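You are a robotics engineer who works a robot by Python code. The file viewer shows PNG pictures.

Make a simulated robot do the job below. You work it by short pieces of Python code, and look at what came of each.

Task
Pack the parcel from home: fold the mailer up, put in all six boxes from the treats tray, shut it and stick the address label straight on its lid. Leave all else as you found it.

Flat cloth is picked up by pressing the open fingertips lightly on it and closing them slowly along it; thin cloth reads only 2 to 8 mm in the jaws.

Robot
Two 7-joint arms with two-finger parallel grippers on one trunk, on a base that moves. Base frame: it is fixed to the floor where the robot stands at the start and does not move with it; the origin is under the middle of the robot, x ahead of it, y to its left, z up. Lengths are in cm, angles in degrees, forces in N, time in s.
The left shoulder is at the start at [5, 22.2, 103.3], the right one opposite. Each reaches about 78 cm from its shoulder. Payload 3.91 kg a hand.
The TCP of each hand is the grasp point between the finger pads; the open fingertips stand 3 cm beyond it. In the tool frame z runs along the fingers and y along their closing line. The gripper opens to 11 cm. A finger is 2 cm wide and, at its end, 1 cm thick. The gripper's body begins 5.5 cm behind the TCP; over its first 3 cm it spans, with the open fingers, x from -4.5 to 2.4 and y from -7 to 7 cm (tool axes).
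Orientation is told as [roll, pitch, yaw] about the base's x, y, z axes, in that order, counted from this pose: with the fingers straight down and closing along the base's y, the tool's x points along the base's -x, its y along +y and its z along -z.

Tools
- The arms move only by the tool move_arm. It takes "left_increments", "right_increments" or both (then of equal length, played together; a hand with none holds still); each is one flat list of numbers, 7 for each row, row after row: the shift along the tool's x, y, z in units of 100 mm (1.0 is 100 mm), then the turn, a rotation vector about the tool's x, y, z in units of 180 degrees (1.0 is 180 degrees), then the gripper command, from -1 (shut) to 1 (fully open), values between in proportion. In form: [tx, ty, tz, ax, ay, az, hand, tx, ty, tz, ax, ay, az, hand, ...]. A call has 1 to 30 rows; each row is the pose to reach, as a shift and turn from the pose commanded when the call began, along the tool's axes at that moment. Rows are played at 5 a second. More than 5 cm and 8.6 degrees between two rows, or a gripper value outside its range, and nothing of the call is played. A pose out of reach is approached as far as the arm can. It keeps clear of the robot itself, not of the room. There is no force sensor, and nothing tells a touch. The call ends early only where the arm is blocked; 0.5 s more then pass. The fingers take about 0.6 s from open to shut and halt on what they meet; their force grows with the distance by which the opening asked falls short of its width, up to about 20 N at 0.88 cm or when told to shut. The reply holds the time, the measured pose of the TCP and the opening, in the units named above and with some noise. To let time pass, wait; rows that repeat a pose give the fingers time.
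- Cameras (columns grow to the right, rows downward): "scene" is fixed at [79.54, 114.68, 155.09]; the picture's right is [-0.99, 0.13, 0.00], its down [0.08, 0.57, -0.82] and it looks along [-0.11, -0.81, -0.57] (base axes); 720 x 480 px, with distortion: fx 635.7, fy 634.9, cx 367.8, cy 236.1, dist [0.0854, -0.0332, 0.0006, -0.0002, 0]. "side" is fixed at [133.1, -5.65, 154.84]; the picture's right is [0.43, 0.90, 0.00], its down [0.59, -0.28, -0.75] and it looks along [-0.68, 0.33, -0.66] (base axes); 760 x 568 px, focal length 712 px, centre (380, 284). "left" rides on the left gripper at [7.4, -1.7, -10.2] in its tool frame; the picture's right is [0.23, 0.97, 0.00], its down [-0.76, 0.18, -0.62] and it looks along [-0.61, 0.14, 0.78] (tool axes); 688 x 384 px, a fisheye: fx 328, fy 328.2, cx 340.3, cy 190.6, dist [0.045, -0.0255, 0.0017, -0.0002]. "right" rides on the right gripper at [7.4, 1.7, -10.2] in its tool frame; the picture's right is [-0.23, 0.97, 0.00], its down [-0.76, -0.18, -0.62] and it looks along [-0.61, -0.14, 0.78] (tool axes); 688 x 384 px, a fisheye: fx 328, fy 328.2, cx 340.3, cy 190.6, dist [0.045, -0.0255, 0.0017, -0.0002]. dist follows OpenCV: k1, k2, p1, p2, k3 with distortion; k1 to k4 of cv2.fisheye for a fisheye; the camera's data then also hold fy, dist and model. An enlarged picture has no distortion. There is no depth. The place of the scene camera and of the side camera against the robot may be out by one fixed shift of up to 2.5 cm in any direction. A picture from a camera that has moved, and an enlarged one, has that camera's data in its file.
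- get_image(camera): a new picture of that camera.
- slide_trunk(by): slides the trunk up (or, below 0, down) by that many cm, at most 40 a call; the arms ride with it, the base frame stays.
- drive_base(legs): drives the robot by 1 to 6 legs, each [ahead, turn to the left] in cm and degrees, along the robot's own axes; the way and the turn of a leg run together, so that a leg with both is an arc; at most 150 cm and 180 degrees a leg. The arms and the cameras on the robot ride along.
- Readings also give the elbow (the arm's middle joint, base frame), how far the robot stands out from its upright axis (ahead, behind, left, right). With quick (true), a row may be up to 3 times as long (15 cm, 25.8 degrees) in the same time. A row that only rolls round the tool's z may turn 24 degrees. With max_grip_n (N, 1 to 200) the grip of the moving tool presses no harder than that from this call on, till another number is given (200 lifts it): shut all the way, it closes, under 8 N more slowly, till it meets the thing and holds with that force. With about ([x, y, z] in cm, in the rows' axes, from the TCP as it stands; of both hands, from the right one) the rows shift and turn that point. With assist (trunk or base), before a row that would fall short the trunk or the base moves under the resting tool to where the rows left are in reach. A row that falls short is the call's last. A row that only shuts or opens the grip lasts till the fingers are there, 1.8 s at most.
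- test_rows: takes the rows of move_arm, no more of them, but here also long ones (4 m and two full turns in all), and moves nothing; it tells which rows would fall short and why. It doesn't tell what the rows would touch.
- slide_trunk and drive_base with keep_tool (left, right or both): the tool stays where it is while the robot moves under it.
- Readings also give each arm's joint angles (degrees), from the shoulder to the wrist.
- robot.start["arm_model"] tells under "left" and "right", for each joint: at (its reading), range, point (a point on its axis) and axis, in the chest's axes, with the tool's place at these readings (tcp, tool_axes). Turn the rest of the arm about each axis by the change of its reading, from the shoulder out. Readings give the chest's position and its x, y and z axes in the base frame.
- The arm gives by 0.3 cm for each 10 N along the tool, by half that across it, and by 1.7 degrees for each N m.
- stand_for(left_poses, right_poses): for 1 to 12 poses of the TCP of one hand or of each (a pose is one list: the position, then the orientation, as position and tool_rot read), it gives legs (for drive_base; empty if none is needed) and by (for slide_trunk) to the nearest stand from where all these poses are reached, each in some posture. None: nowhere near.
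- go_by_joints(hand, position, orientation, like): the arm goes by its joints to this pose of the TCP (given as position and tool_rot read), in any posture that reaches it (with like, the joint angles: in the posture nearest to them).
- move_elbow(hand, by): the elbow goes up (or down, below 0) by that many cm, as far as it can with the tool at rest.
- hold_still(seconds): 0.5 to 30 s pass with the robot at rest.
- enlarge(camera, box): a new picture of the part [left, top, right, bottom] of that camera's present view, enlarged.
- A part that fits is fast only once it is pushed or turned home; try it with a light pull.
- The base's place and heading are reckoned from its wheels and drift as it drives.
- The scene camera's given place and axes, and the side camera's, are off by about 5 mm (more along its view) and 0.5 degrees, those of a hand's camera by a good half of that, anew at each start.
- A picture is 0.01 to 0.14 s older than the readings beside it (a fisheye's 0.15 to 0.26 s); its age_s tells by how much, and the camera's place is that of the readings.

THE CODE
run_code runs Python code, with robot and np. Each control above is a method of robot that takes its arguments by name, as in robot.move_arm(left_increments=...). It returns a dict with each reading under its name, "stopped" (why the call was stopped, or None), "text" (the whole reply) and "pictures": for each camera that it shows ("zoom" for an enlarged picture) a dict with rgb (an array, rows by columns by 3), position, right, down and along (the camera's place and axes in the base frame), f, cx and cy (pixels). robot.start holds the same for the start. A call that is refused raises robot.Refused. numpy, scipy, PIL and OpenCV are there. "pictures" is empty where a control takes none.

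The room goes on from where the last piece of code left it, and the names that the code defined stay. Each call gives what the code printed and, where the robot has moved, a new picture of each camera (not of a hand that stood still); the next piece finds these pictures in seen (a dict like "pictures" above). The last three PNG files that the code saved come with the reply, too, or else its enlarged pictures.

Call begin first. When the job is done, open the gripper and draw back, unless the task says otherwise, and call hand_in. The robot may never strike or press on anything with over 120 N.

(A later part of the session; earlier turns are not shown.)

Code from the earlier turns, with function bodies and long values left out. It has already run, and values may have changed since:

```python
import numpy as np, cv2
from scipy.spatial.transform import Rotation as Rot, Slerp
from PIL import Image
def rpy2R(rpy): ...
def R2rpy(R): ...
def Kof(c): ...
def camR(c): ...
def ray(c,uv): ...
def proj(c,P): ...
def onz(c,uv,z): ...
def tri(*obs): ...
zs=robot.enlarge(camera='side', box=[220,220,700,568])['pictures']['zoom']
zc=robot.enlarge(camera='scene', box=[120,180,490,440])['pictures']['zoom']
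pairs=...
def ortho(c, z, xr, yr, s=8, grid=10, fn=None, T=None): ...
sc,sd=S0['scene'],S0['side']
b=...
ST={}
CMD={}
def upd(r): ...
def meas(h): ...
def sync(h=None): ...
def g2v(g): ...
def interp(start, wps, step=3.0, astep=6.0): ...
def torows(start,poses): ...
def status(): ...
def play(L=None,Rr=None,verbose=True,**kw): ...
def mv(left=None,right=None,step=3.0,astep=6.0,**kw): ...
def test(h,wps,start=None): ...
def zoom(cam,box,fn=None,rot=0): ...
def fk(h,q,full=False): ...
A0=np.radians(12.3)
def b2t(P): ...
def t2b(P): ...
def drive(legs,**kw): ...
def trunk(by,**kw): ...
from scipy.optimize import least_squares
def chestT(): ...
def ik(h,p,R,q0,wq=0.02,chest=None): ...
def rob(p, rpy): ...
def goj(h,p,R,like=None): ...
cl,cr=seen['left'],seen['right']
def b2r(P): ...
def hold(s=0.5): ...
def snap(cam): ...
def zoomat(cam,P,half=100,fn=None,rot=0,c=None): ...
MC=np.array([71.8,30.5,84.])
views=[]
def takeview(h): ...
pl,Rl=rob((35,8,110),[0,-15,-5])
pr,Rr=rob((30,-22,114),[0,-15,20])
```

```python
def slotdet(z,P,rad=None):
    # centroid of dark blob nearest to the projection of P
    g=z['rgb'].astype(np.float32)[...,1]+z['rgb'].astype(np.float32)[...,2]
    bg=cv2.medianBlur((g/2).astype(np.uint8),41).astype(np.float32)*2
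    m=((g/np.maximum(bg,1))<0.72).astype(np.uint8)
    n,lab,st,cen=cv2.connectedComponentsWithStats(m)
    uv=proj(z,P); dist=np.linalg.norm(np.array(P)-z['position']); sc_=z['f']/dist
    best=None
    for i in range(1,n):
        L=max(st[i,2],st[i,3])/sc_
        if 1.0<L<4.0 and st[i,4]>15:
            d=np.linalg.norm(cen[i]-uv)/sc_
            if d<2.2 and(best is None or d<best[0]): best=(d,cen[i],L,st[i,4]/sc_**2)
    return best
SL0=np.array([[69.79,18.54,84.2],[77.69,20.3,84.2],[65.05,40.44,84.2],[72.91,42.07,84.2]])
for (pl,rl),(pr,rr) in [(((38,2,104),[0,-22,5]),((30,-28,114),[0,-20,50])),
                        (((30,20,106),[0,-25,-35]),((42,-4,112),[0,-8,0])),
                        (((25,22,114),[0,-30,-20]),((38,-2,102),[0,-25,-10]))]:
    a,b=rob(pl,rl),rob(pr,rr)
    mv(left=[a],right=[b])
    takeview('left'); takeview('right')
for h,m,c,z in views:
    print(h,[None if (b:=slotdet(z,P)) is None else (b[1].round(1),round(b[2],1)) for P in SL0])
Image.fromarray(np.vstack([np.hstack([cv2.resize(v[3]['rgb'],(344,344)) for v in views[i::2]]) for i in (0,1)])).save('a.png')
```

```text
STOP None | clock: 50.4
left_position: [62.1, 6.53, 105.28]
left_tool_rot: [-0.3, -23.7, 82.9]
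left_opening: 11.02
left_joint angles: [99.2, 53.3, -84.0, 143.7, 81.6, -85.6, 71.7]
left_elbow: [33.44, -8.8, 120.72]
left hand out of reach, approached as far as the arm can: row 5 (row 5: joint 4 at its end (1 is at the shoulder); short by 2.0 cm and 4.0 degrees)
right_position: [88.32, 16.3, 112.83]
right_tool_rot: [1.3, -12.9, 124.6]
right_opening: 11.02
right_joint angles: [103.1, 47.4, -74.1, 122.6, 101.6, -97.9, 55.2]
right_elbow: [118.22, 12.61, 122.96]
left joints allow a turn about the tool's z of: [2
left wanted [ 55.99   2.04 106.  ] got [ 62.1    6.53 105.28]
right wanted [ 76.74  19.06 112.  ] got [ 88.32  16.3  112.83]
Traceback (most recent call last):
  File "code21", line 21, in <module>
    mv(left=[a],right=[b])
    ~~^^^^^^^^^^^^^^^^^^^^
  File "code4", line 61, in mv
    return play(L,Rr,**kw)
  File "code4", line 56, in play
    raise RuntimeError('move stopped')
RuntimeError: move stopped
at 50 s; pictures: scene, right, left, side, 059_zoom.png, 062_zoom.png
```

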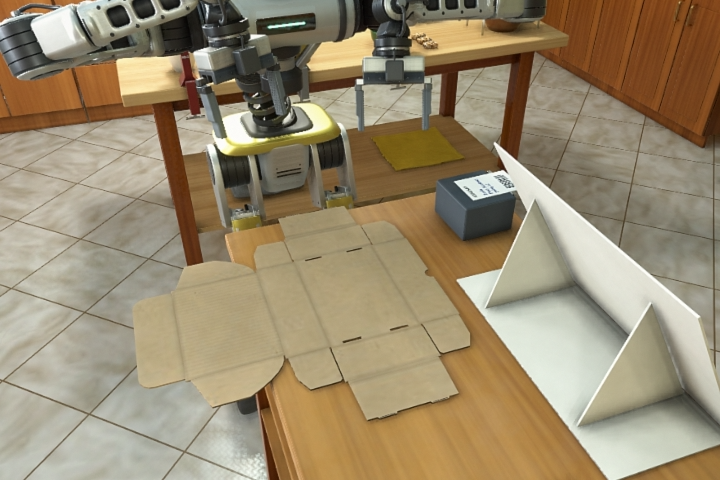

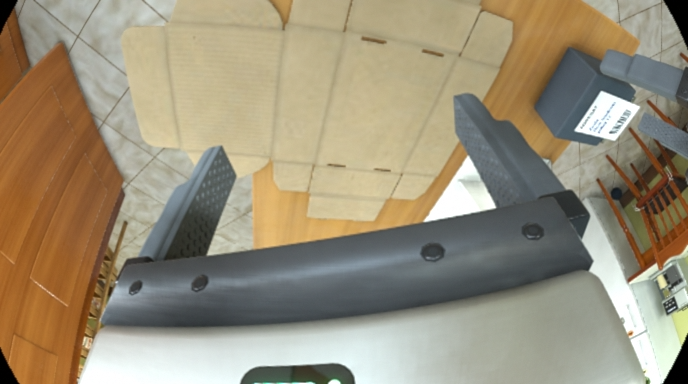

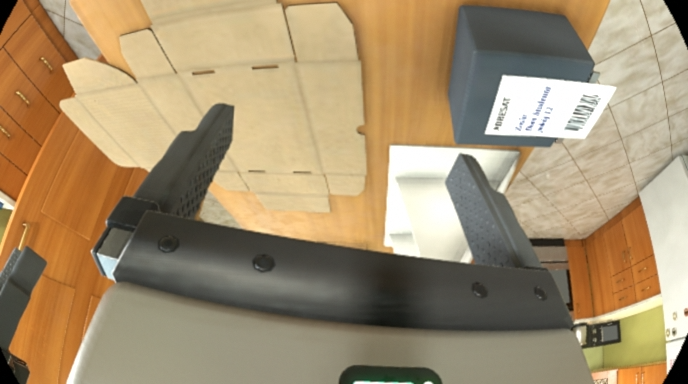

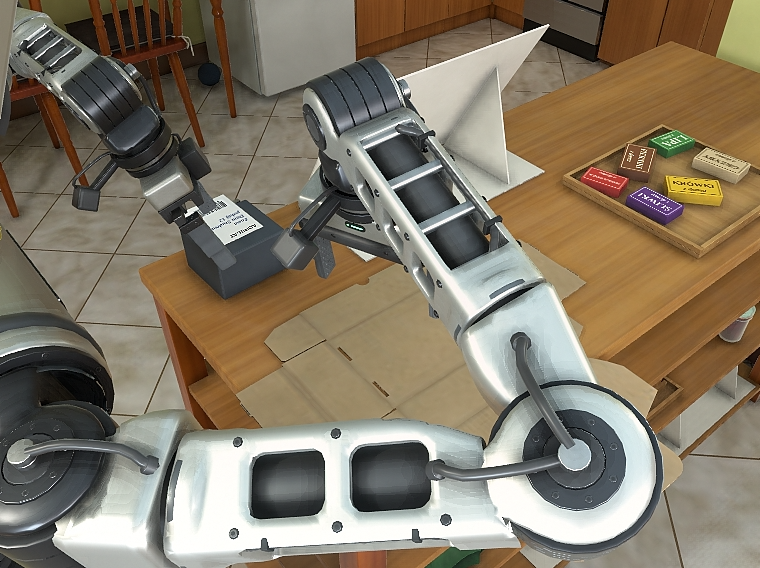

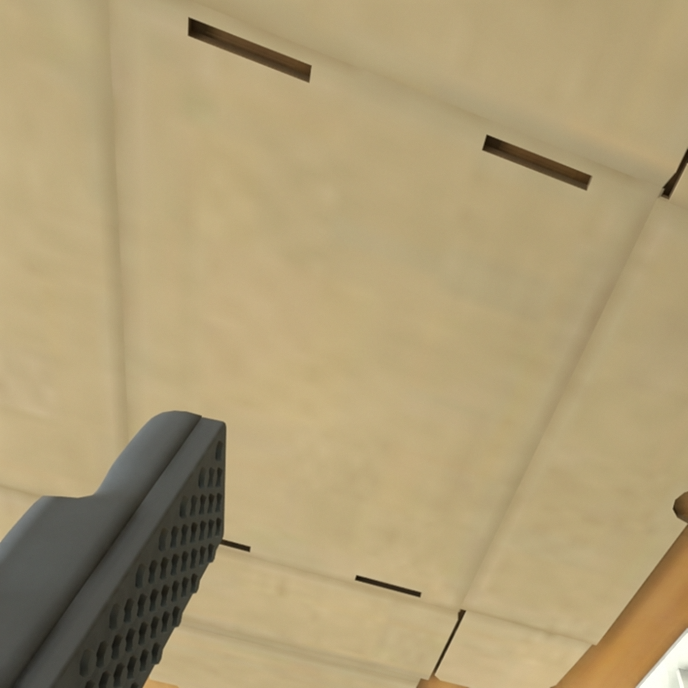

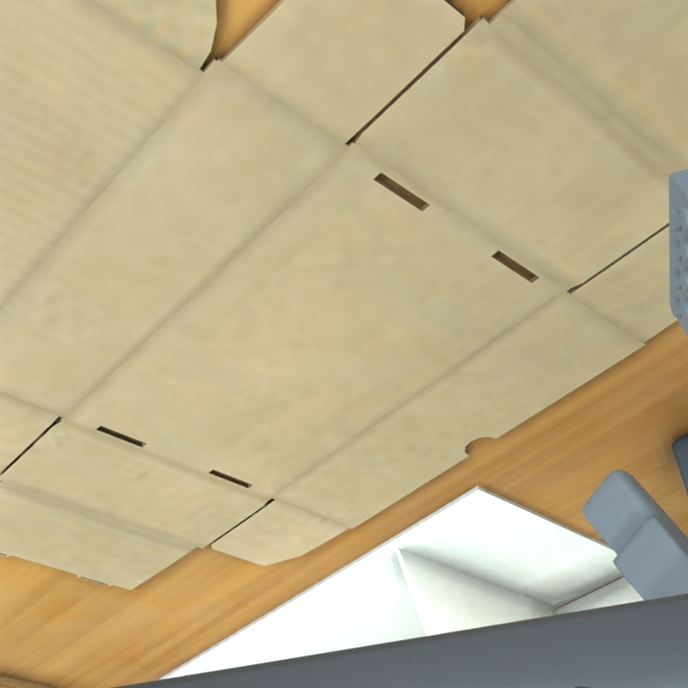

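```python
def chk(L=None,Rr=None):
    a={}; n=max(len(L or []),len(Rr or []))
    idx=sorted(set(np.linspace(0,n-1,min(n,30)).round().astype(int)))
    for h,Q in(('left',L),('right',Rr)):
        if Q: a[h+'_increments']=torows(CMD[h],[Q[min(i,len(Q)-1)] for i in idx])
    r=robot.test_rows(**a)
    return 'every row is in reach' in r['text'], r['text']
def mv(left=None,right=None,step=3.0,astep=6.0,check=True,**kw):
    L=interp(CMD['left'],left,step,astep) if left else None
    Rr=interp(CMD['right'],right,step,astep) if right else None
    if check:
        ok,t=chk(L,Rr)
        if not ok: print(t); raise RuntimeError('not in reach, nothing moved')
    return play(L,Rr,**kw)
takeview('left'); takeview('right')
for (pl,rl),(pr,rr) in [(((35,22,114),[0,-10,-50]),((42,-10,112),[0,-8,5])),
                        (((34,14,120),[0,-10,-20]),((40,-8,102),[0,-22,5]))]:
    a,b=rob(pl,rl),rob(pr,rr)
    mv(left=[a],right=[b])
    takeview('left'); takeview('right')
for h,m,c,z in views:
    print(h,[None if (b:=slotdet(z,P)) is None else (b[1].round(1),round(b[2],1)) for P in SL0])
Image.fromarray(np.vstack([np.hstack([cv2.resize(v[3]['rgb'],(300,300)) for v in views[i::2]]) for i in (0,1)])).save('a.png')
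```

```text
left [(array([457.2, 184.5]), np.float64(3.4)), (array([228.8, 140.1]), np.float64(3.8)), None, (array([296.9, 558.9]), np.float64(3.2))]
right [None, None, None, None]
left [None, (array([248.3,  49.6]), np.float64(3.9)), None, (array([235.6, 545.2]), np.float64(1.4))]
right [None, (array([400.8, 191.4]), np.float64(2.6)), None, None]
left [(array([371.4, 191.8]), np.float64(3.3)), (array([152.4, 194.6]), np.float64(3.5)), (array([497.4, 540.5]), np.float64(3.1)), (array([353.7, 535.7]), np.float64(3.1))]
right [None, None, None, None]
left [(array([254.5, 202.3]), np.float64(2.6)), (array([130.6, 277.3]), np.float64(2.5)), None, (array([416.2, 521.3]), np.float64(2.6))]
right [None, None, None, None]
left [(array([383.5, 203.2]), np.float64(3.5)), (array([215.1, 213.2]), np.float64(3.6)), None, None]
right [None, None, (array([405.7, 614.6]), np.float64(3.8)), None]
at 57 s; pictures: scene, right, left, side, a.png
```

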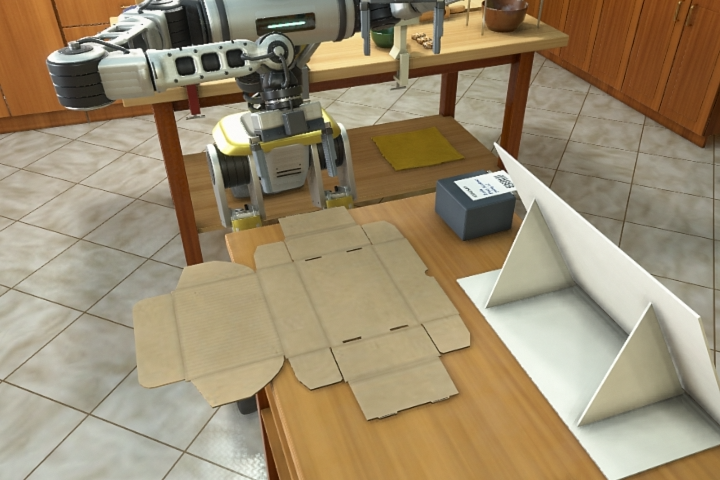

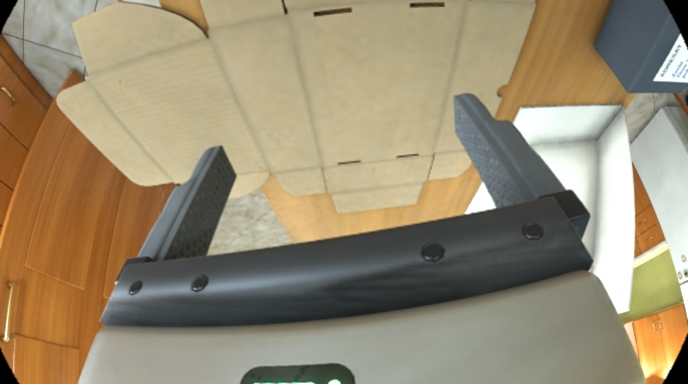

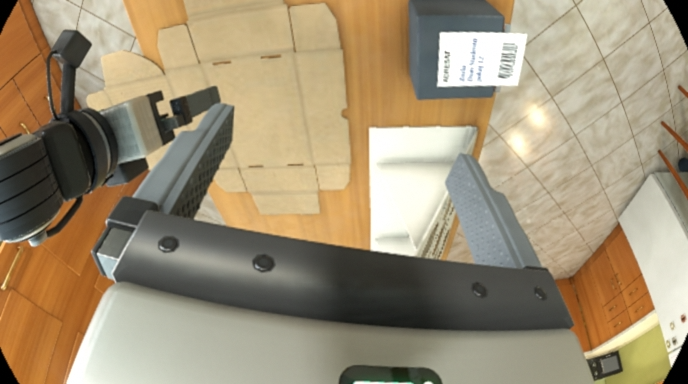

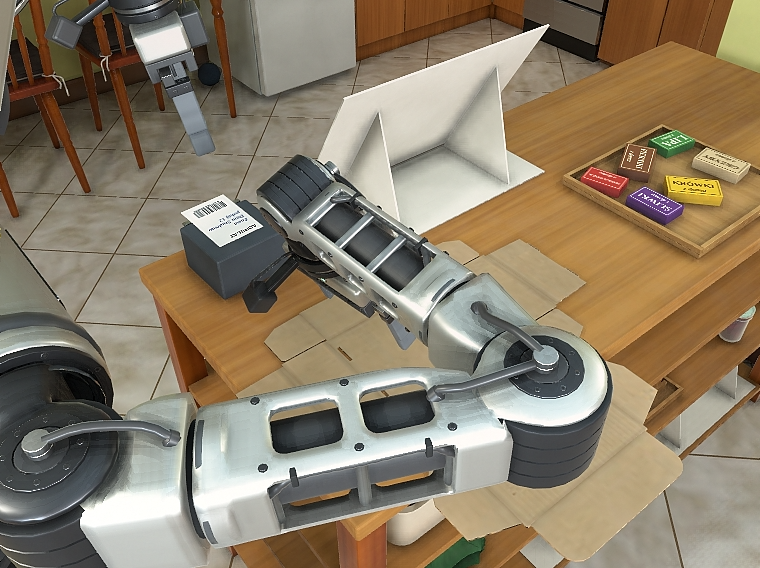

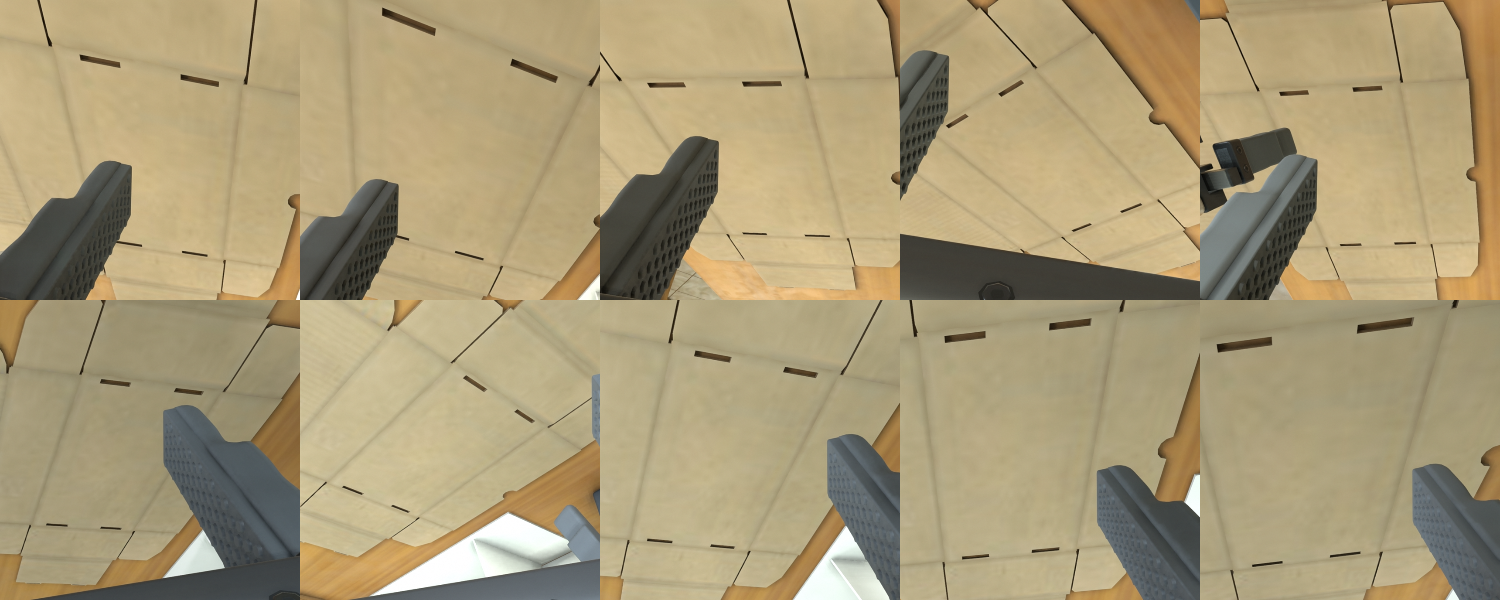

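```python
obs0={0:[(0,(457.2,184.5)),(1,(433,210)),(2,(536,162)),(3,(515,266)),(4,(371.4,191.8))],
1:[(0,(228.8,140.1)),(1,(264,190)),(2,(248.3,49.6)),(3,(400.8,191.4)),(4,(152.4,194.6))],
2:[(0,(446,582)),(1,(254,523)),(2,(388,586)),(3,(230,479)),(4,(497.4,540.5))],
3:[(1,(130,516)),(3,(121,436)),(4,(353.7,535.7))]}
SL=np.array([tri(*[(views[i][3],uv) for i,uv in obs0[k]])[0] for k in range(4)])
print(SL,[tri(*[(views[i][3],uv) for i,uv in obs0[k]])[1] for k in range(4)])
def slotdet(z,P):
    g=z['rgb'].astype(np.float32)[...,1]+z['rgb'].astype(np.float32)[...,2]
    bg=cv2.medianBlur((g/2).astype(np.uint8),61).astype(np.float32)*2
    m=((g/np.maximum(bg,1))<0.72).astype(np.uint8)
    n,lab,st,cen=cv2.connectedComponentsWithStats(m)
    uv=proj(z,P); q=(np.array(P)-z['position'])@camR(z).T; sc_=z['f']/q[2]
    best=None
    for i in range(1,n):
        L=np.hypot(st[i,2],st[i,3])/sc_
        if 1.5<L<4.5 and st[i,4]>15:
            d=np.linalg.norm(cen[i]-uv)/sc_
            if d<1.2 and(best is None or d<best[0]): best=(d,cen[i],L,st[i,4]/sc_**2)
    return best
OBS=[]
for i,(h,m,c,z) in enumerate(views):
    for k in range(4):
        if k==3 and i in(0,2): continue
        b=slotdet(z,SL[k])
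        if b is not None: OBS.append((i,k,b[1]))
print(len(OBS))
def corr(c,Rtool,x):
    # x: shift and small turn of the camera in tool axes
    d=dict(c); dR=Rtool@Rot.from_rotvec(np.radians(x[3:])).as_matrix()@Rtool.T
    d['position']=np.array(c['position'])+Rtool@x[:3]
    for k in('right','down','along'): d[k]=dR@np.array(c[k])
    return d
def res(x):
    P=x[12:].reshape(4,3); out=[]
    for i,k,uv in OBS:
        h,m,c,z=views[i]; zc_=corr(z,m[1],x[:6] if h=='left' else x[6:12])
        d=ray(zc_,uv); v=P[k]-zc_['position']; out+=list((v-d*(v@d))/0.08)
    out+=list(x[:12]/0.3); out+=list((P[:,2]-P[:,2].mean())/0.02)
    return np.array(out)
s=least_squares(res,np.r_[np.zeros(12),SL.ravel()])
print(s.x[:6],s.x[6:12]); SL=s.x[12:].reshape(4,3); print(SL)
print('rms cm',np.sqrt((s.fun[:3*len(OBS)]**2).mean()*3)*0.08, 'before',np.sqrt((res(np.r_[np.zeros(12),SL.ravel()])[:3*len(OBS)]**2).mean()*3)*0.08)
print(np.sqrt(np.diag(np.linalg.inv(s.jac.T@s.jac))))
HC={'left':s.x[:6].copy(),'right':s.x[6:12].copy()}
for i,(h,m,c,z) in enumerate(views): print(h,m[1].T@(c['position']-m[0]))
print(np.linalg.norm(SL[0]-SL[1]),np.linalg.norm(SL[2]-SL[3]),np.linalg.norm(SL[0]-SL[2]),np.linalg.norm(SL[1]-SL[3]))
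```

```text
[[71.16 20.2  83.71]
 [79.09 21.74 83.6 ]
 [67.12 42.35 83.78]
 [75.17 43.78 83.73]] [np.float64(0.36298167750061655), np.float64(0.36808439052738723), np.float64(0.3269969848693559), np.float64(0.3118498258466257)]
38
[ 0.36 -0.37 -0.42  0.05  0.09 -0.06] [-0.24  0.16 -0.07 -0.04 -0.05 -0.02]
[[71.54 19.73 84.3 ]
 [79.39 21.19 84.3 ]
 [67.51 41.67 84.3 ]
 [75.35 43.13 84.3 ]]
rms cm 0.05701480776894303 before 0.42418460998101765
[0.12 0.13 0.2  0.15 0.14 0.13 0.11 0.13 0.19 0.15 0.13 0.13 0.08 0.06 0.15 0.08 0.06 0.15 0.07 0.08 0.15 0.08 0.09 0.15]
left [  7.24  -1.79 -10.12]
right [  7.17   1.7  -10.37]
left [  7.24  -1.69 -10.15]
right [  7.32   1.58 -10.27]
left [  7.28  -1.57 -10.06]
right [  7.26   1.81 -10.26]
left [  7.17  -1.73 -10.09]
right [  7.47   1.75 -10.26]
left [  7.3   -1.73 -10.25]
right [  7.35   1.62 -10.44]
7.98548029487846 7.975686578901918 22.30521279559289 22.30835626916435
at 57 s; pictures: none, as the robot has not moved
```

```python
cen=SL.mean(0); dy=(SL[2]+SL[3]-SL[0]-SL[1]); ang=np.arctan2(-dy[0],dy[1]); print(cen,np.degrees(ang))
TW={'R':Rot.from_euler('z',ang).as_matrix(),'t':np.array([cen[0],cen[1],0.])}
def w2b(P): return np.array(P,float)@TW['R'].T+TW['t']
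def b2w(P): return (np.array(P,float)-TW['t'])@TW['R']
def meas_b(h): return np.array(ST[h+'_position'],float), rpy2R(ST[h+'_tool_rot'])
def meas(h):
    p,R=meas_b(h); return b2w(p), TW['R'].T@R
for h in CMD: CMD[h]=[b2w(CMD[h][0]),TW['R'].T@CMD[h][1],CMD[h][2]]
def chestT():
    return b2w(ST['chest position']), TW['R'].T@np.array(ST['chest axes'],float).T
def basew():
    x,y,hd=ST['robot x, y, heading']; p=b2w([x,y,0]); return np.array([p[0],p[1],hd-np.degrees(np.arctan2(TW['R'][1,0],TW['R'][0,0]))])
def rob(p,rpy):
    x,y,hd=basew(); Rz=Rot.from_euler('z',hd,degrees=True).as_matrix()
    return Rz@np.array(p,float)+[x,y,0], Rz@rpy2R(rpy)
def goj(h,p,R,like=None):
    kw={} if like is None else {'like':[float(x) for x in like]}
    r=upd(robot.go_by_joints(hand=h,position=[float(x) for x in w2b(p)],orientation=[float(x) for x in R2rpy(TW['R']@R)],**kw)); sync(h)
    print('stopped',r['stopped']); return r
def status():
    for h in('left','right'):
        p,R=meas(h)
        print(h,'p',p,'rpy',R2rpy(R).round(1),'open',ST[h+'_opening'],'err',p-CMD[h][0],'J',ST[h+'_joint angles'],'elb',b2w(ST[h+'_elbow']).round(0))
    print('base',basew(),'chest z',ST['chest position'][2],'t',ST['clock'])
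FC={}  # fixed cameras: (dR, position in W)
def camW(name,c,Rtool_b=None):
    d=dict(c)
    if name in('left','right'):
        d=corr(c,meas_b(name)[1] if Rtool_b is None else Rtool_b,HC[name])
        d['position']=b2w(d['position'])
        for k in('right','down','along'): d[k]=TW['R'].T@d[k]
    else:
        dR,pos=FC[name]; d['position']=pos
        for k in('right','down','along'): d[k]=dR@np.array(c[k])
    d['name']=name
    return d
def snap(cam): return camW(cam,robot.get_image(camera=cam)['pictures'][cam])
def zoom(cam,box,fn=None,rot=0):
    z=robot.enlarge(camera=cam,box=[int(b) for b in box])['pictures']['zoom']
    if fn:
        im=Image.fromarray(z['rgb'])
        if rot: im=im.rotate(rot,expand=True)
        im.save(fn)
    return camW(cam,z)
a,b=rob((26,24,122),[0,-10,-20]),rob((42,-14,116),[0,-8,10])
mv(left=[a],right=[b]); hold(0.6)
c=snap('right')
z1=zoomat('right',(0,-14,84.3),110,c=c); z2=zoomat('right',(22,0,84.3),110,c=c); z3=zoomat('right',(0,14,84.3),100,c=c)
def mosaic(cs,zz,xr,yr,s,grid=5,fn=None):
    ims=[ortho(c,zz,xr,yr,s,grid=0) for c in cs]; out=ims[0]
    for im in ims[1:]:
        m=cv2.dilate((out.sum(2)==0).astype(np.uint8),np.ones((5,5)))>0; m&=im.sum(2)>0; out[m]=im[m]
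    if grid:
        for x in np.arange(np.ceil(xr[0]/grid)*grid,xr[1],grid):
            r=int(round((xr[1]-x)*s)); cv2.putText(out,'%g'%x,(2,r+4),0,0.4,(255,0,0),1)
            for y in np.arange(np.ceil(yr[0]/grid)*grid,yr[1],grid):
                q=int(round((yr[1]-y)*s)); cv2.drawMarker(out,(q,r),(0,0,255),cv2.MARKER_CROSS,5); cv2.putText(out,'%g'%y,(q-8,12),0,0.4,(255,0,0),1)
    if fn: Image.fromarray(out).save(fn)
    return out
mosaic([z1,z2,z3,c],84.3,(-18,40),(-30,30),20,fn='a.png')
status()
```

```text
[73.45 31.43 84.3 ] 10.429834513777596
left p [-26.36 -29.89 122.08] rpy [ 0.3 -9.8 72.7] open 11.02 err [-0.04  0.01  0.08] J [122.8, 67.3, -67.2, 128.6, 129.0, -113.6, 53.7] elb [-51. -41. 126.]
right p [ 10.98 -12.32 115.96] rpy [  0.2  -8.3 102.5] open 11.02 err [-0.01  0.02 -0.04] J [107.5, 38.5, -78.4, 104.8, 102.5, -103.3, 58.4] elb [ 37. -25. 125.]
base [ -1.26 -54.89  92.37] chest z 117.73 t 59.3
at 59 s; pictures: scene, right, left, side, a.png
```

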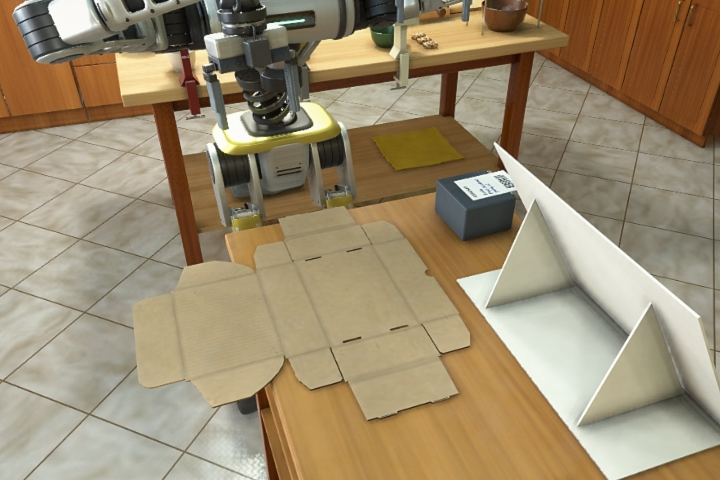

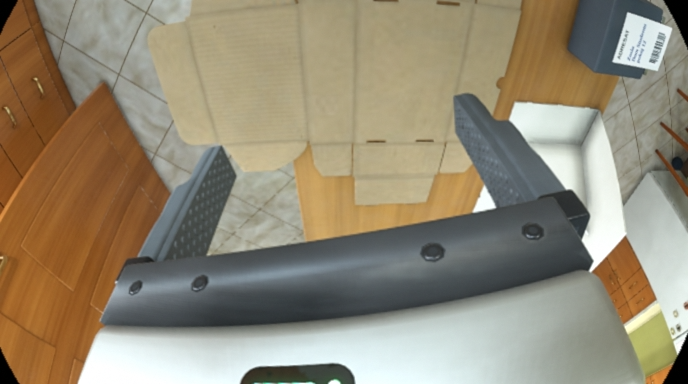

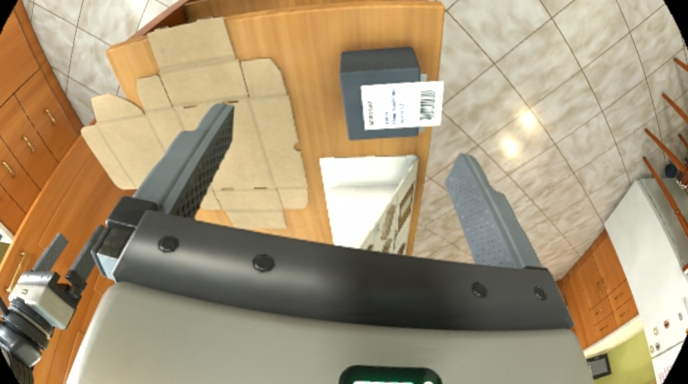

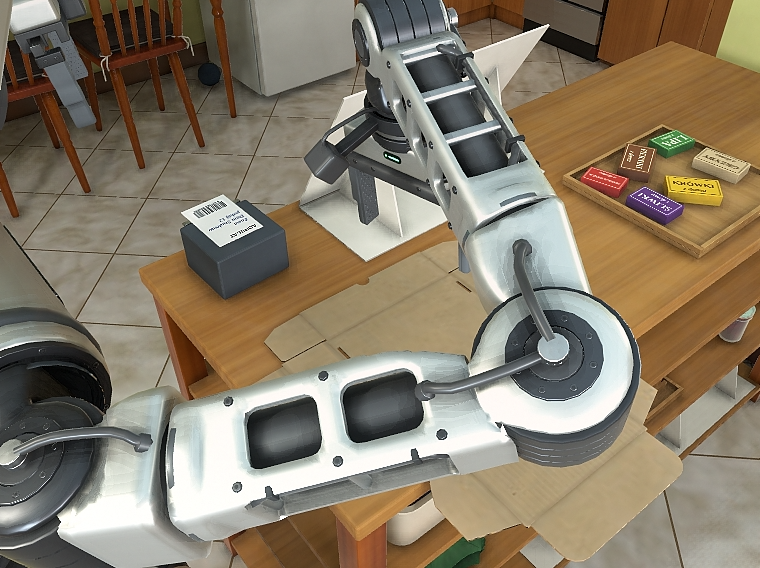

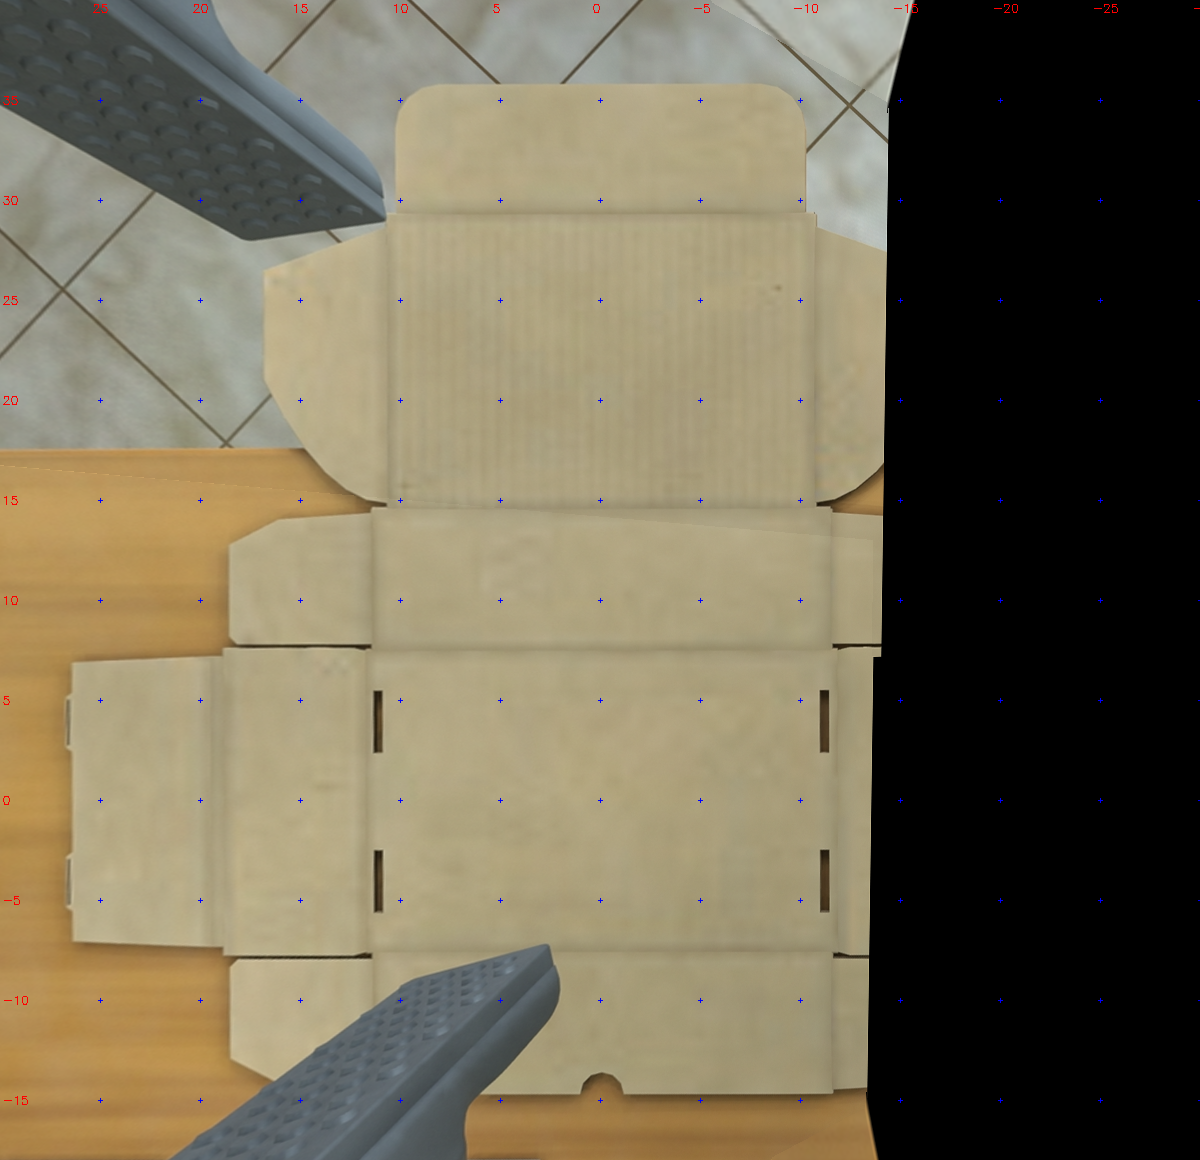

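```python
ZT=84.3
PW={'slotR_near':(-4,-11.15),'slotR_far':(4,-11.15),'slotL_near':(-4,11.15),'slotL_far':(4,11.15),'Lflap_near':(-7.03,26.4),'Lflap_far':(7.0,26.4),'Rflap_near':(-7.03,-26.4),'Rflap_far':(7.0,-26.4),'lidwingR':(26.5,-16.8),'lidwingL':(26.5,16.8),'dot':(25.6,-8.9)}
Rn=Rot.from_euler('z',A0).as_matrix(); tn=np.array([71.35,30.35,0])
for name,z,j in(('side',zs,0),('scene',zc,1)):
    p0=(np.array(z['position'])-tn)@Rn
    def mk(x):
        dR=Rot.from_rotvec(np.radians(x[3:6])).as_matrix()@Rn.T; d=dict(z); d['position']=p0+x[:3]
        for k in('right','down','along'): d[k]=dR@np.array(z[k])
        return d,dR
    def rs(x):
        d,_=mk(x); o=[]
        for k,P in PW.items(): o+=list((proj(d,[P[0],P[1],ZT])-pairs[k][j])/(0.7 if 'slot' in k else 1.2))
        return np.r_[o,x[:3]/2,x[3:]/0.7]
    s=least_squares(rs,np.zeros(6)); print(name,s.x,s.fun[:-6].round(1))
    d,dR=mk(s.x); FC[name]=(dR,d['position'])
print(FC['side'][1],FC['scene'][1])
sdW,scW=camW('side',sd),camW('scene',sc)
for k,(a,b) in {'boardtopR':((343,97),(495,142)),'boardtopL':((549,24),(700,316)),'baseFarR':((365,261),(458,280)),'baseFarL':((543,171),(611,480)),'blocktop far R':((221,258),(437,182)),'blocktop far L':((285,231),(467,206)),'tablecorner':((358,524),(226,235))}.items(): print(k,*tri((sdW,a),(scW,b)))
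# ---- mailer model: panels in flat coords, hinge tree
def mir(poly,sy): return [(x,y*sy) for x,y in poly]
PAN={'base':(None,None,[(-7.55,-11.8),(7.55,-11.8),(7.55,11.8),(-7.55,11.8)]),
'front':('base',((-7.55,0),(0,1)),[(-7.55,-11.5),(-14.7,-11.5),(-14.7,-1.1),(-13.65,0),(-14.7,1.1),(-14.7,11.5),(-7.55,11.5)]),
'back':('base',((7.55,0),(0,-1)),[(7.55,-11.5),(14.7,-11.5),(14.7,11.5),(7.55,11.5)]),
'lid':('back',((14.7,0),(0,-1)),[(14.7,-10.7),(29.35,-10.7),(29.35,10.7),(14.7,10.7)]),
'tuck':('lid',((29.35,0),(0,-1)),[(29.35,-10.25),(34,-10.25),(35.3,-9.7),(35.8,-8.4),(35.8,8.4),(35.3,9.7),(34,10.25),(29.35,10.25)])}
for sN,sy in(('L',1),('R',-1)):
    ax=(sy,0)
    PAN['fe'+sN]=('front',((0,11.5*sy),ax),mir([(-7.9,11.5),(-7.9,18.1),(-8.3,18.55),(-12.9,18.55),(-14.1,16.1),(-14.4,11.5)],sy))
    PAN['be'+sN]=('back',((0,11.5*sy),ax),mir([(7.85,11.5),(7.85,18.1),(8.3,18.55),(12.8,18.55),(14.05,16.1),(14.4,11.5)],sy))
    PAN['wing'+sN]=('lid',((0,10.7*sy),ax),mir([(14.9,10.7),(15.0,11.7),(15.5,12.7),(16.4,13.8),(21,16.8),(26.5,16.8),(28.6,10.7)],sy))
    PAN['out'+sN]=('base',((0,11.8*sy),ax),mir([(-7.65,11.8),(-7.65,18.8),(7.65,18.8),(7.65,11.8)],sy))
    PAN['sp'+sN]=('out'+sN,((0,18.8*sy),ax),mir([(-7.3,18.8),(-7.3,19.5),(7.3,19.5),(7.3,18.8)],sy))
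    PAN['in'+sN]=('sp'+sN,((0,19.5*sy),ax),mir([(-7.3,19.5),(-7,26.4),(-5.3,26.4),(-5.2,26.7),(-2.8,26.7),(-2.7,26.4),(2.7,26.4),(2.8,26.7),(5.2,26.7),(5.3,26.4),(7,26.4),(7.3,19.5)],sy))
M={'x':0.,'y':0.,'th':0.}
for k in PAN:
    if k!='base': M[k]=0.
HZ=84.3
def panT(name,m=None):
    m=m or M
    par,hg,_=PAN[name]
    if par is None:
        T=np.eye(4); T[:3,:3]=Rot.from_euler('z',m['th'],degrees=True).as_matrix(); T[:3,3]=[m['x'],m['y'],HZ]; return T
    p=np.array([*hg[0],0.]); R=Rot.from_rotvec(np.array([*hg[1],0.])*np.radians(m[name])).as_matrix()
    J=np.eye(4); J[:3,:3]=R; J[:3,3]=p-R@p
    return panT(par,m)@J
def pp(name,xy,z=0,m=None):
    T=panT(name,m); return T[:3,:3]@np.array([xy[0],xy[1],z])+T[:3,3]
def overlay(c,m=None,fn=None,col=(255,0,0),scale=1,only=None):
    im=np.ascontiguousarray(c['rgb']).copy()
    if scale!=1: im=cv2.resize(im,None,fx=scale,fy=scale,interpolation=cv2.INTER_CUBIC)
    for name,(par,hg,poly) in PAN.items():
        if only and name not in only: continue
        P=np.array([pp(name,q,0,m) for q in poly]); Q=np.concatenate([np.linspace(P[i],P[(i+1)%len(P)],8) for i in range(len(P))])
        if ((Q-c['position'])@c['along']).min()<1 and c.get('model')!='fisheye': continue
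        uv=((proj(c,Q)+0.5)*scale-0.5)*8
        cv2.polylines(im,[uv.round().astype(np.int32)],True,col,1,cv2.LINE_AA,3)
    if fn: Image.fromarray(im).save(fn)
    return im
overlay(camW('side',zs),fn='a.png'); overlay(camW('scene',zc),fn='b.png')
cl=snap('left'); z4=zoomat('left',(-5,-18,84.3),110,c=cl); overlay(z4,fn='c.png')
```

```text
side [-1.05 -0.18  0.94 -0.23 -0.11 -0.31] [ 1.3  0.4  0.3  0.5 -0.4  0.2 -0.1 -0.4 -0.4  0.2  0.5 -0.4 -1.5 -0.2  0.1 -1.1  0.3  0.   0.2 -0.3 -1.   0.4]
scene [ 0.07 -0.67  1.13  0.77 -0.44  0.09] [-0.4  0.2  0.6 -0.3  0.1  0.4  0.9  1.3  0.5 -1.5 -1.4 -0.2  0.2 -0.4 -0.8  0.6 -0.6 -0.1 -0.2 -0.5  0.4 -0.3]
[ 51.61 -48.51 155.78] [ 26.04  79.98 156.22]
boardtopR [-22.48   3.19 110.52] 0.018030143262257128
boardtopL [-22.66  45.08 110.52] 0.1175457548920184
baseFarR [-18.41   3.31  84.03] 0.054311143634351806
baseFarL [-18.62  44.99  84.19] 0.030927143549568544
blocktop far R [-23.89 -17.89  91.53] 0.2627676037481472
blocktop far L [-24.56  -7.15  91.6 ] 0.40049880563005563
tablecorner [ 17.63 -24.88  83.96] 0.18991978471625426
at 59 s; pictures: a.png, b.png, c.png
```

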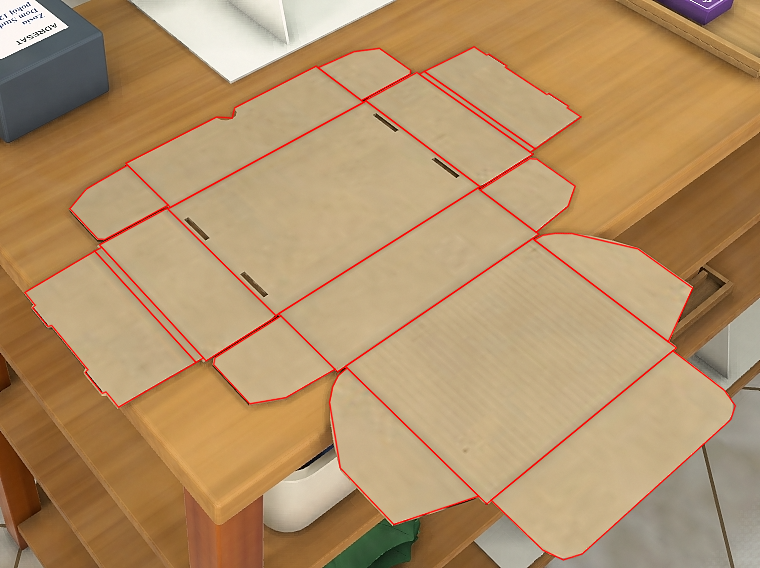

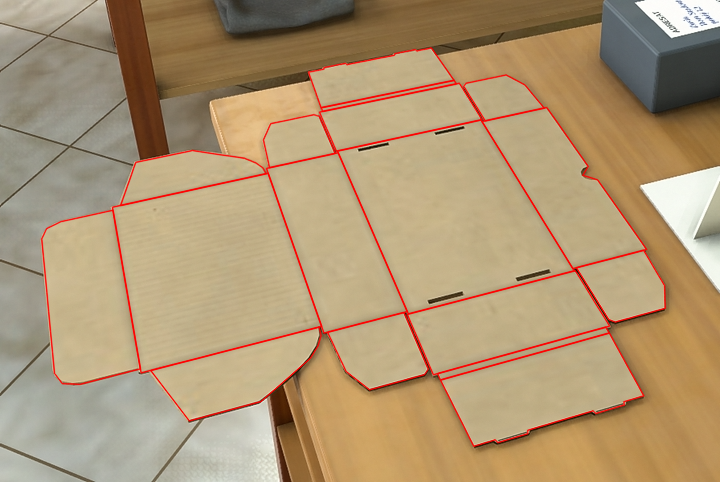

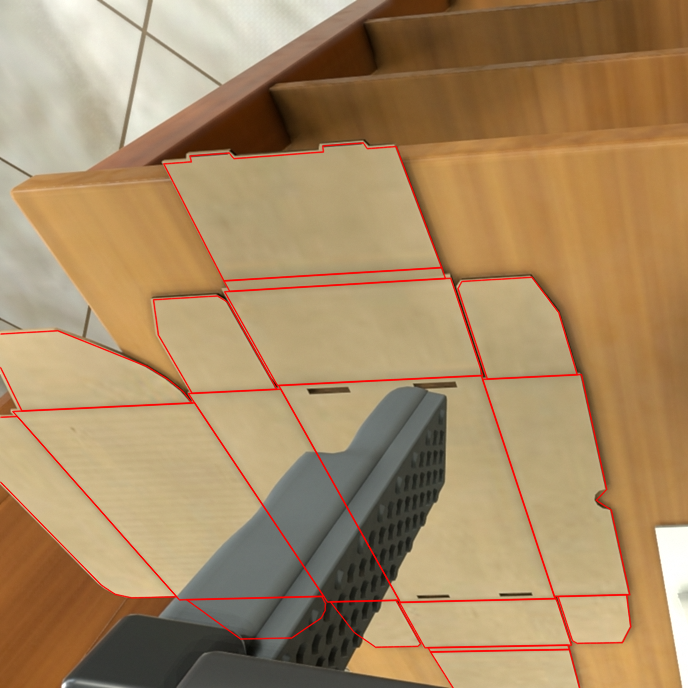

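```python
def tp(pt,rpy,loc=(0,0,3)):
    R=rpy2R(rpy) if np.ndim(rpy)==1 else rpy
    return np.array(pt,float)-R@np.array(loc,float), R
def zoomat(cam,P,half=100,fn=None,rot=0,c=None):
    c=c or (snap(cam) if cam in('left','right') else (sdW if cam=='side' else scW)); u,v=proj(c,P); H,W=c['rgb'].shape[:2]
    hw=half; hh=half*(1 if cam in('left','right') else H/W)
    hw=min(hw,W/2); hh=min(hh,H/2)
    u=np.clip(u,hw,W-hw); v=np.clip(v,hh,H-hh)
    return zoom(cam,[u-hw,v-hh,u+hw,v+hh],fn,rot)
pr,Rr=tp((3,-4,92),[0,-25,175],(1,0,3))
pl,Rl=tp((-15.5,-5,92),[-4,0,90],(0,5.5,3))
print(ik('left',pl,Rl,ST['left_joint angles'])[:2], ik('right',pr,Rr,ST['right_joint angles'])[:2])
mv(left=[((-16,-15,108),Rl),(pl,Rl)],right=[((10,-8,106),Rr,6),(pr,Rr,6)])
hold(0.5); status()
zoomat('scene',(-5,-5,100),90,'a.png')
```

```text
(array([ 88.67,  23.17, -94.48,  81.52,  91.77, -81.55,  56.06]), np.float64(0.0010357312611626757)) (array([ 77.85,  32.07, -82.39,  86.75,  92.35, -68.78, -31.27]), np.float64(0.0018262136289668046))
left p [-10.39  -4.94  95.25] rpy [-3.8 -0.1 90.4] open 11.02 err [-0.17  0.06 -0.13] J [88.6, 23.0, -94.8, 81.2, 91.5, -81.2, 56.3] elb [-34. -23. 117.]
right p [ 3.21 -3.93 95.14] rpy [ -0.3 -25.4 175.1] open 5.98 err [-0.15  0.1  -0.  ] J [76.2, 31.7, -80.3, 86.4, 90.9, -69.4, -31.6] elb [ 34. -23. 112.]
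base [ -1.26 -54.89  92.37] chest z 117.88 t 63.8
at 64 s; pictures: scene, right, left, side, a.png
```

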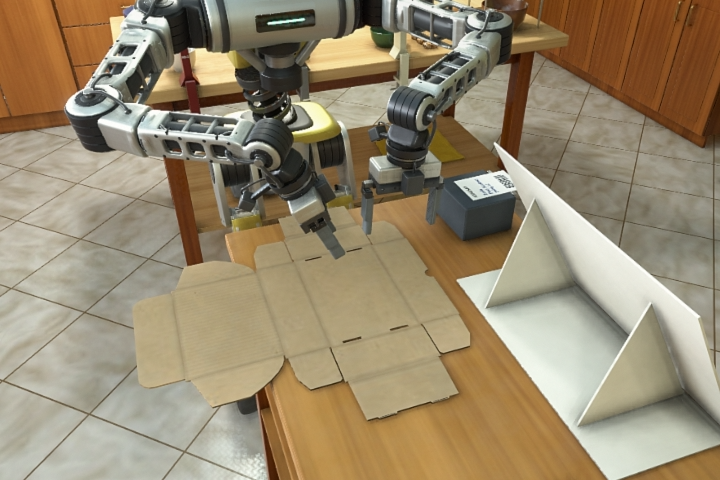

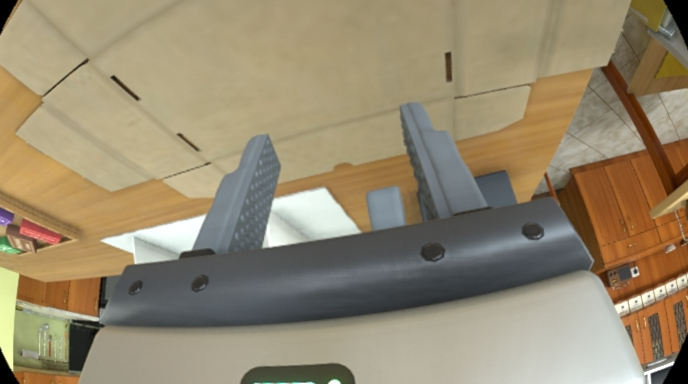

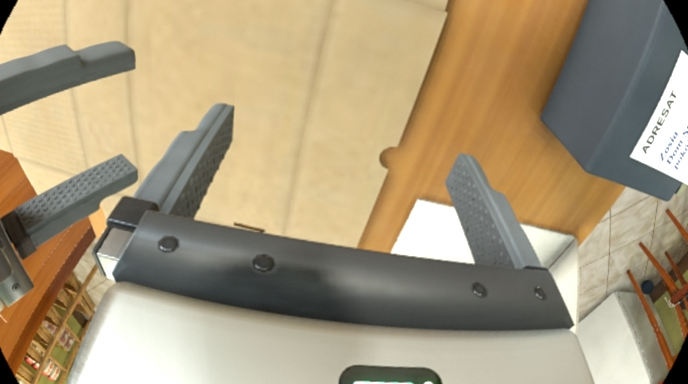

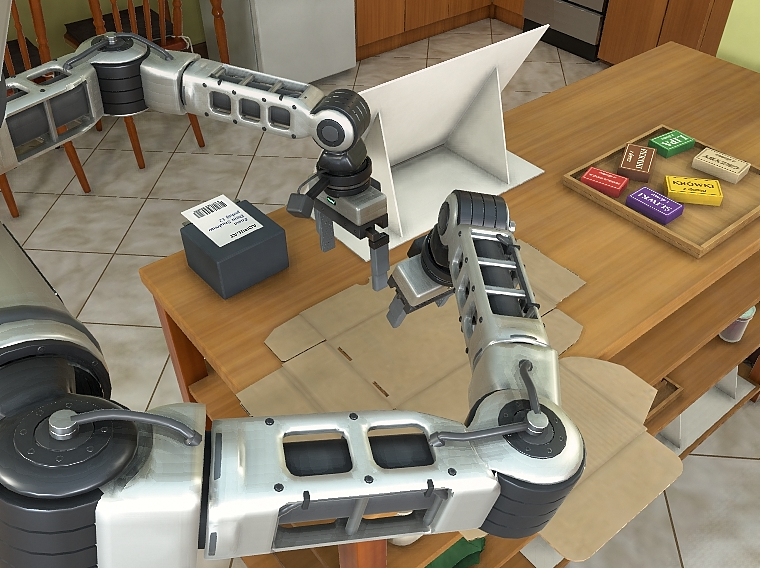

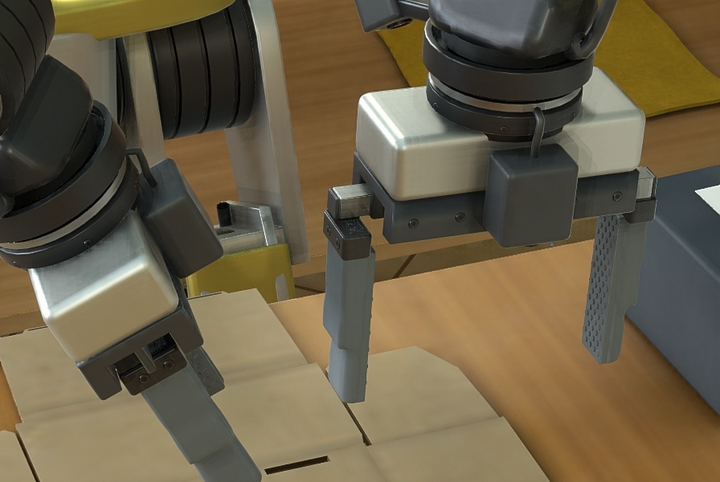

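```python
def one(h,wps,**kw): return mv(**{h:wps},**kw)
def touch(h,d=(0,0,-1),step=0.1,maxd=1.2,thr=0.12,verbose=True):
    d=np.array(d,float); d/=np.linalg.norm(d)
    hold(0.5); e0=(meas(h)[0]-CMD[h][0])@d; log=[]
    for i in range(int(round(maxd/step))):
        one(h,[(CMD[h][0]+d*step,None,None,2)],check=False)
        e=(meas(h)[0]-CMD[h][0])@d-e0; log.append((round(float(meas(h)[0]@d),2),round(float(e),2)))
        if e<-thr: break
    if verbose: print('touch',h,'e0',round(e0,2),log)
    return e<-thr
pr,Rr=tp((3,-4,85.0),[0,-25,175],(1,0,3))
mv(right=[(pr,Rr)])
touch('right',thr=0.15)
p,R=meas('right'); print('tip',p+R@np.array([1,0,3]))
pl,Rl=tp((-15.6,-5,84.7),[-4,0,90],(0,5.5,3))
mv(left=[(pl,Rl)])
touch('left',thr=0.08)
p,R=meas('left'); print('tip',p+R@np.array([0,5.5,3]),p+R@np.array([0,6.5,3]))
status()
```

```text
touch right e0 0.01 [(-88.07, -0.04), (-88.0, -0.07), (-87.95, -0.12), (-87.84, -0.11), (-87.63, 0.0), (-87.47, 0.06), (-87.57, -0.14), (-87.53, -0.2)]
tip [ 2.76 -3.74 84.39]
touch left e0 -0.01 [(-88.0, -0.01), (-87.85, 0.04), (-87.76, 0.03), (-87.65, 0.04), (-87.46, 0.13), (-87.4, 0.09), (-87.49, -0.1)]
tip [-15.77  -4.87  84.13] [-16.77  -4.87  84.07]
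left p [-10.48  -4.84  87.49] rpy [-3.8 -0.1 90.4] open 11.02 err [-0.16  0.16  0.11] J [81.7, 21.5, -99.2, 77.5, 87.0, -73.2, 55.0] elb [-34. -23. 113.]
right p [ 3.15 -3.8  87.52] rpy [ -0.2 -25.4 175. ] open 6.0 err [-0.21  0.23  0.18] J [69.6, 30.1, -83.9, 81.6, 87.6, -61.8, -35.8] elb [ 33. -23. 109.]
base [ -1.26 -54.89  92.37] chest z 117.75 t 75.8
at 76 s; pictures: scene, right, left, side
```

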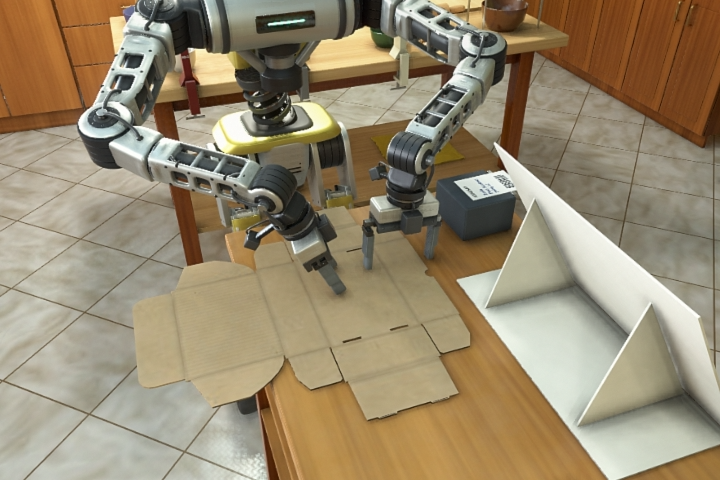

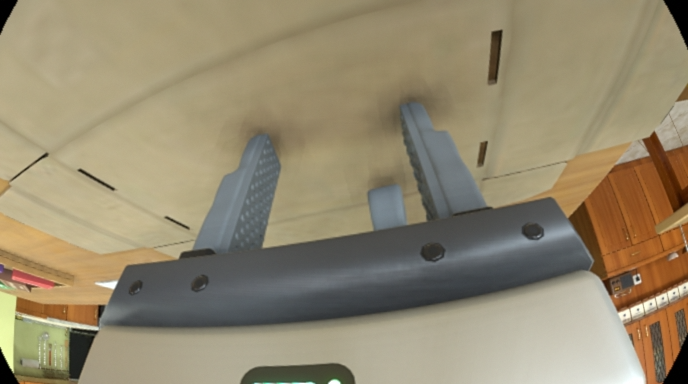

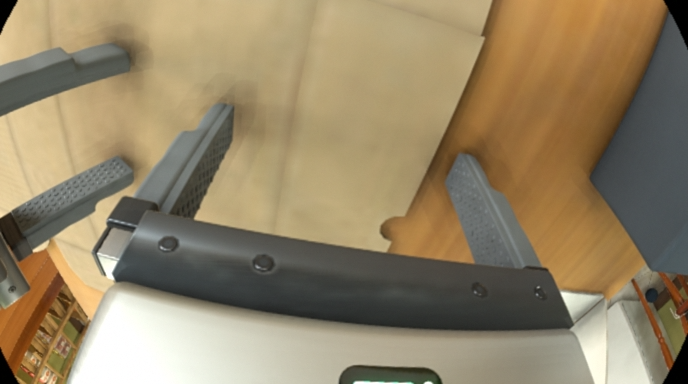

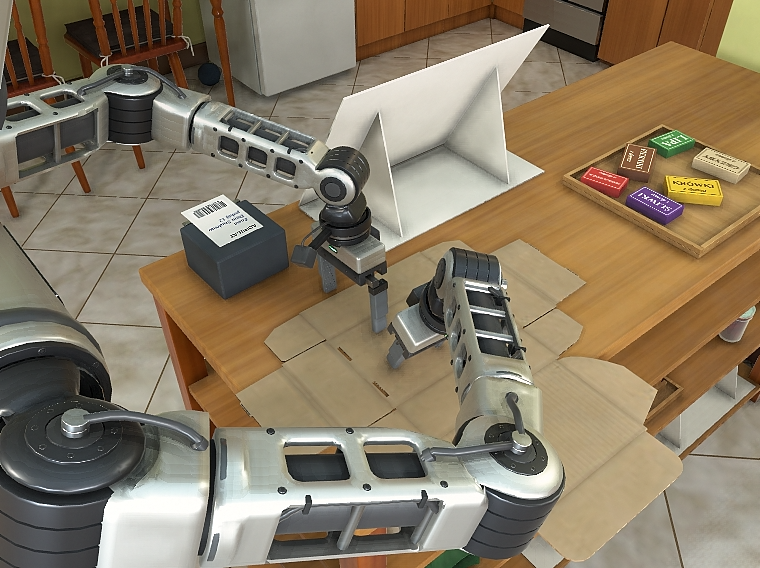

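```python
def avg(n=5):
    acc={'left':[],'right':[]}
    for i in range(n):
        hold(0.5)
        for h in acc: acc[h].append(meas(h))
    return {h:(np.mean([a[0] for a in v],0),Rot.from_matrix([a[1] for a in v]).mean().as_matrix()) for h,v in acc.items()}
def errs(n=5):
    a=avg(n)
    for h in a: print(h,'p',a[h][0],'rpy',R2rpy(a[h][1]),'err',a[h][0]-CMD[h][0])
    return a
errs()
mv(left=[(CMD['left'][0]+[0,0,-0.15],None,None,2)],right=[(CMD['right'][0]+[0,0,-0.1],None,None,2)])
errs()
mv(left=[(CMD['left'][0]+[0,0,0.4],None,None,2)])
errs()
```

```text
left p [-10.48  -4.84  87.48] rpy [-3.7  -0.1  90.37] err [-0.16  0.16  0.1 ]
right p [ 3.15 -3.8  87.52] rpy [ -0.2  -25.4  174.97] err [-0.21  0.23  0.18]
left p [-10.47  -4.84  87.45] rpy [-3.48 -0.18 90.37] err [-0.14  0.16  0.22]
right p [ 3.19 -3.94 87.48] rpy [ -0.2  -25.3  175.05] err [-0.17  0.09  0.23]
left p [-10.55  -4.96  87.64] rpy [-3.9   0.   90.37] err [-0.23  0.04  0.01]
right p [ 3.17 -3.94 87.47] rpy [ -0.1  -25.3  175.07] err [-0.19  0.1   0.23]
at 85 s; pictures: scene, side
```

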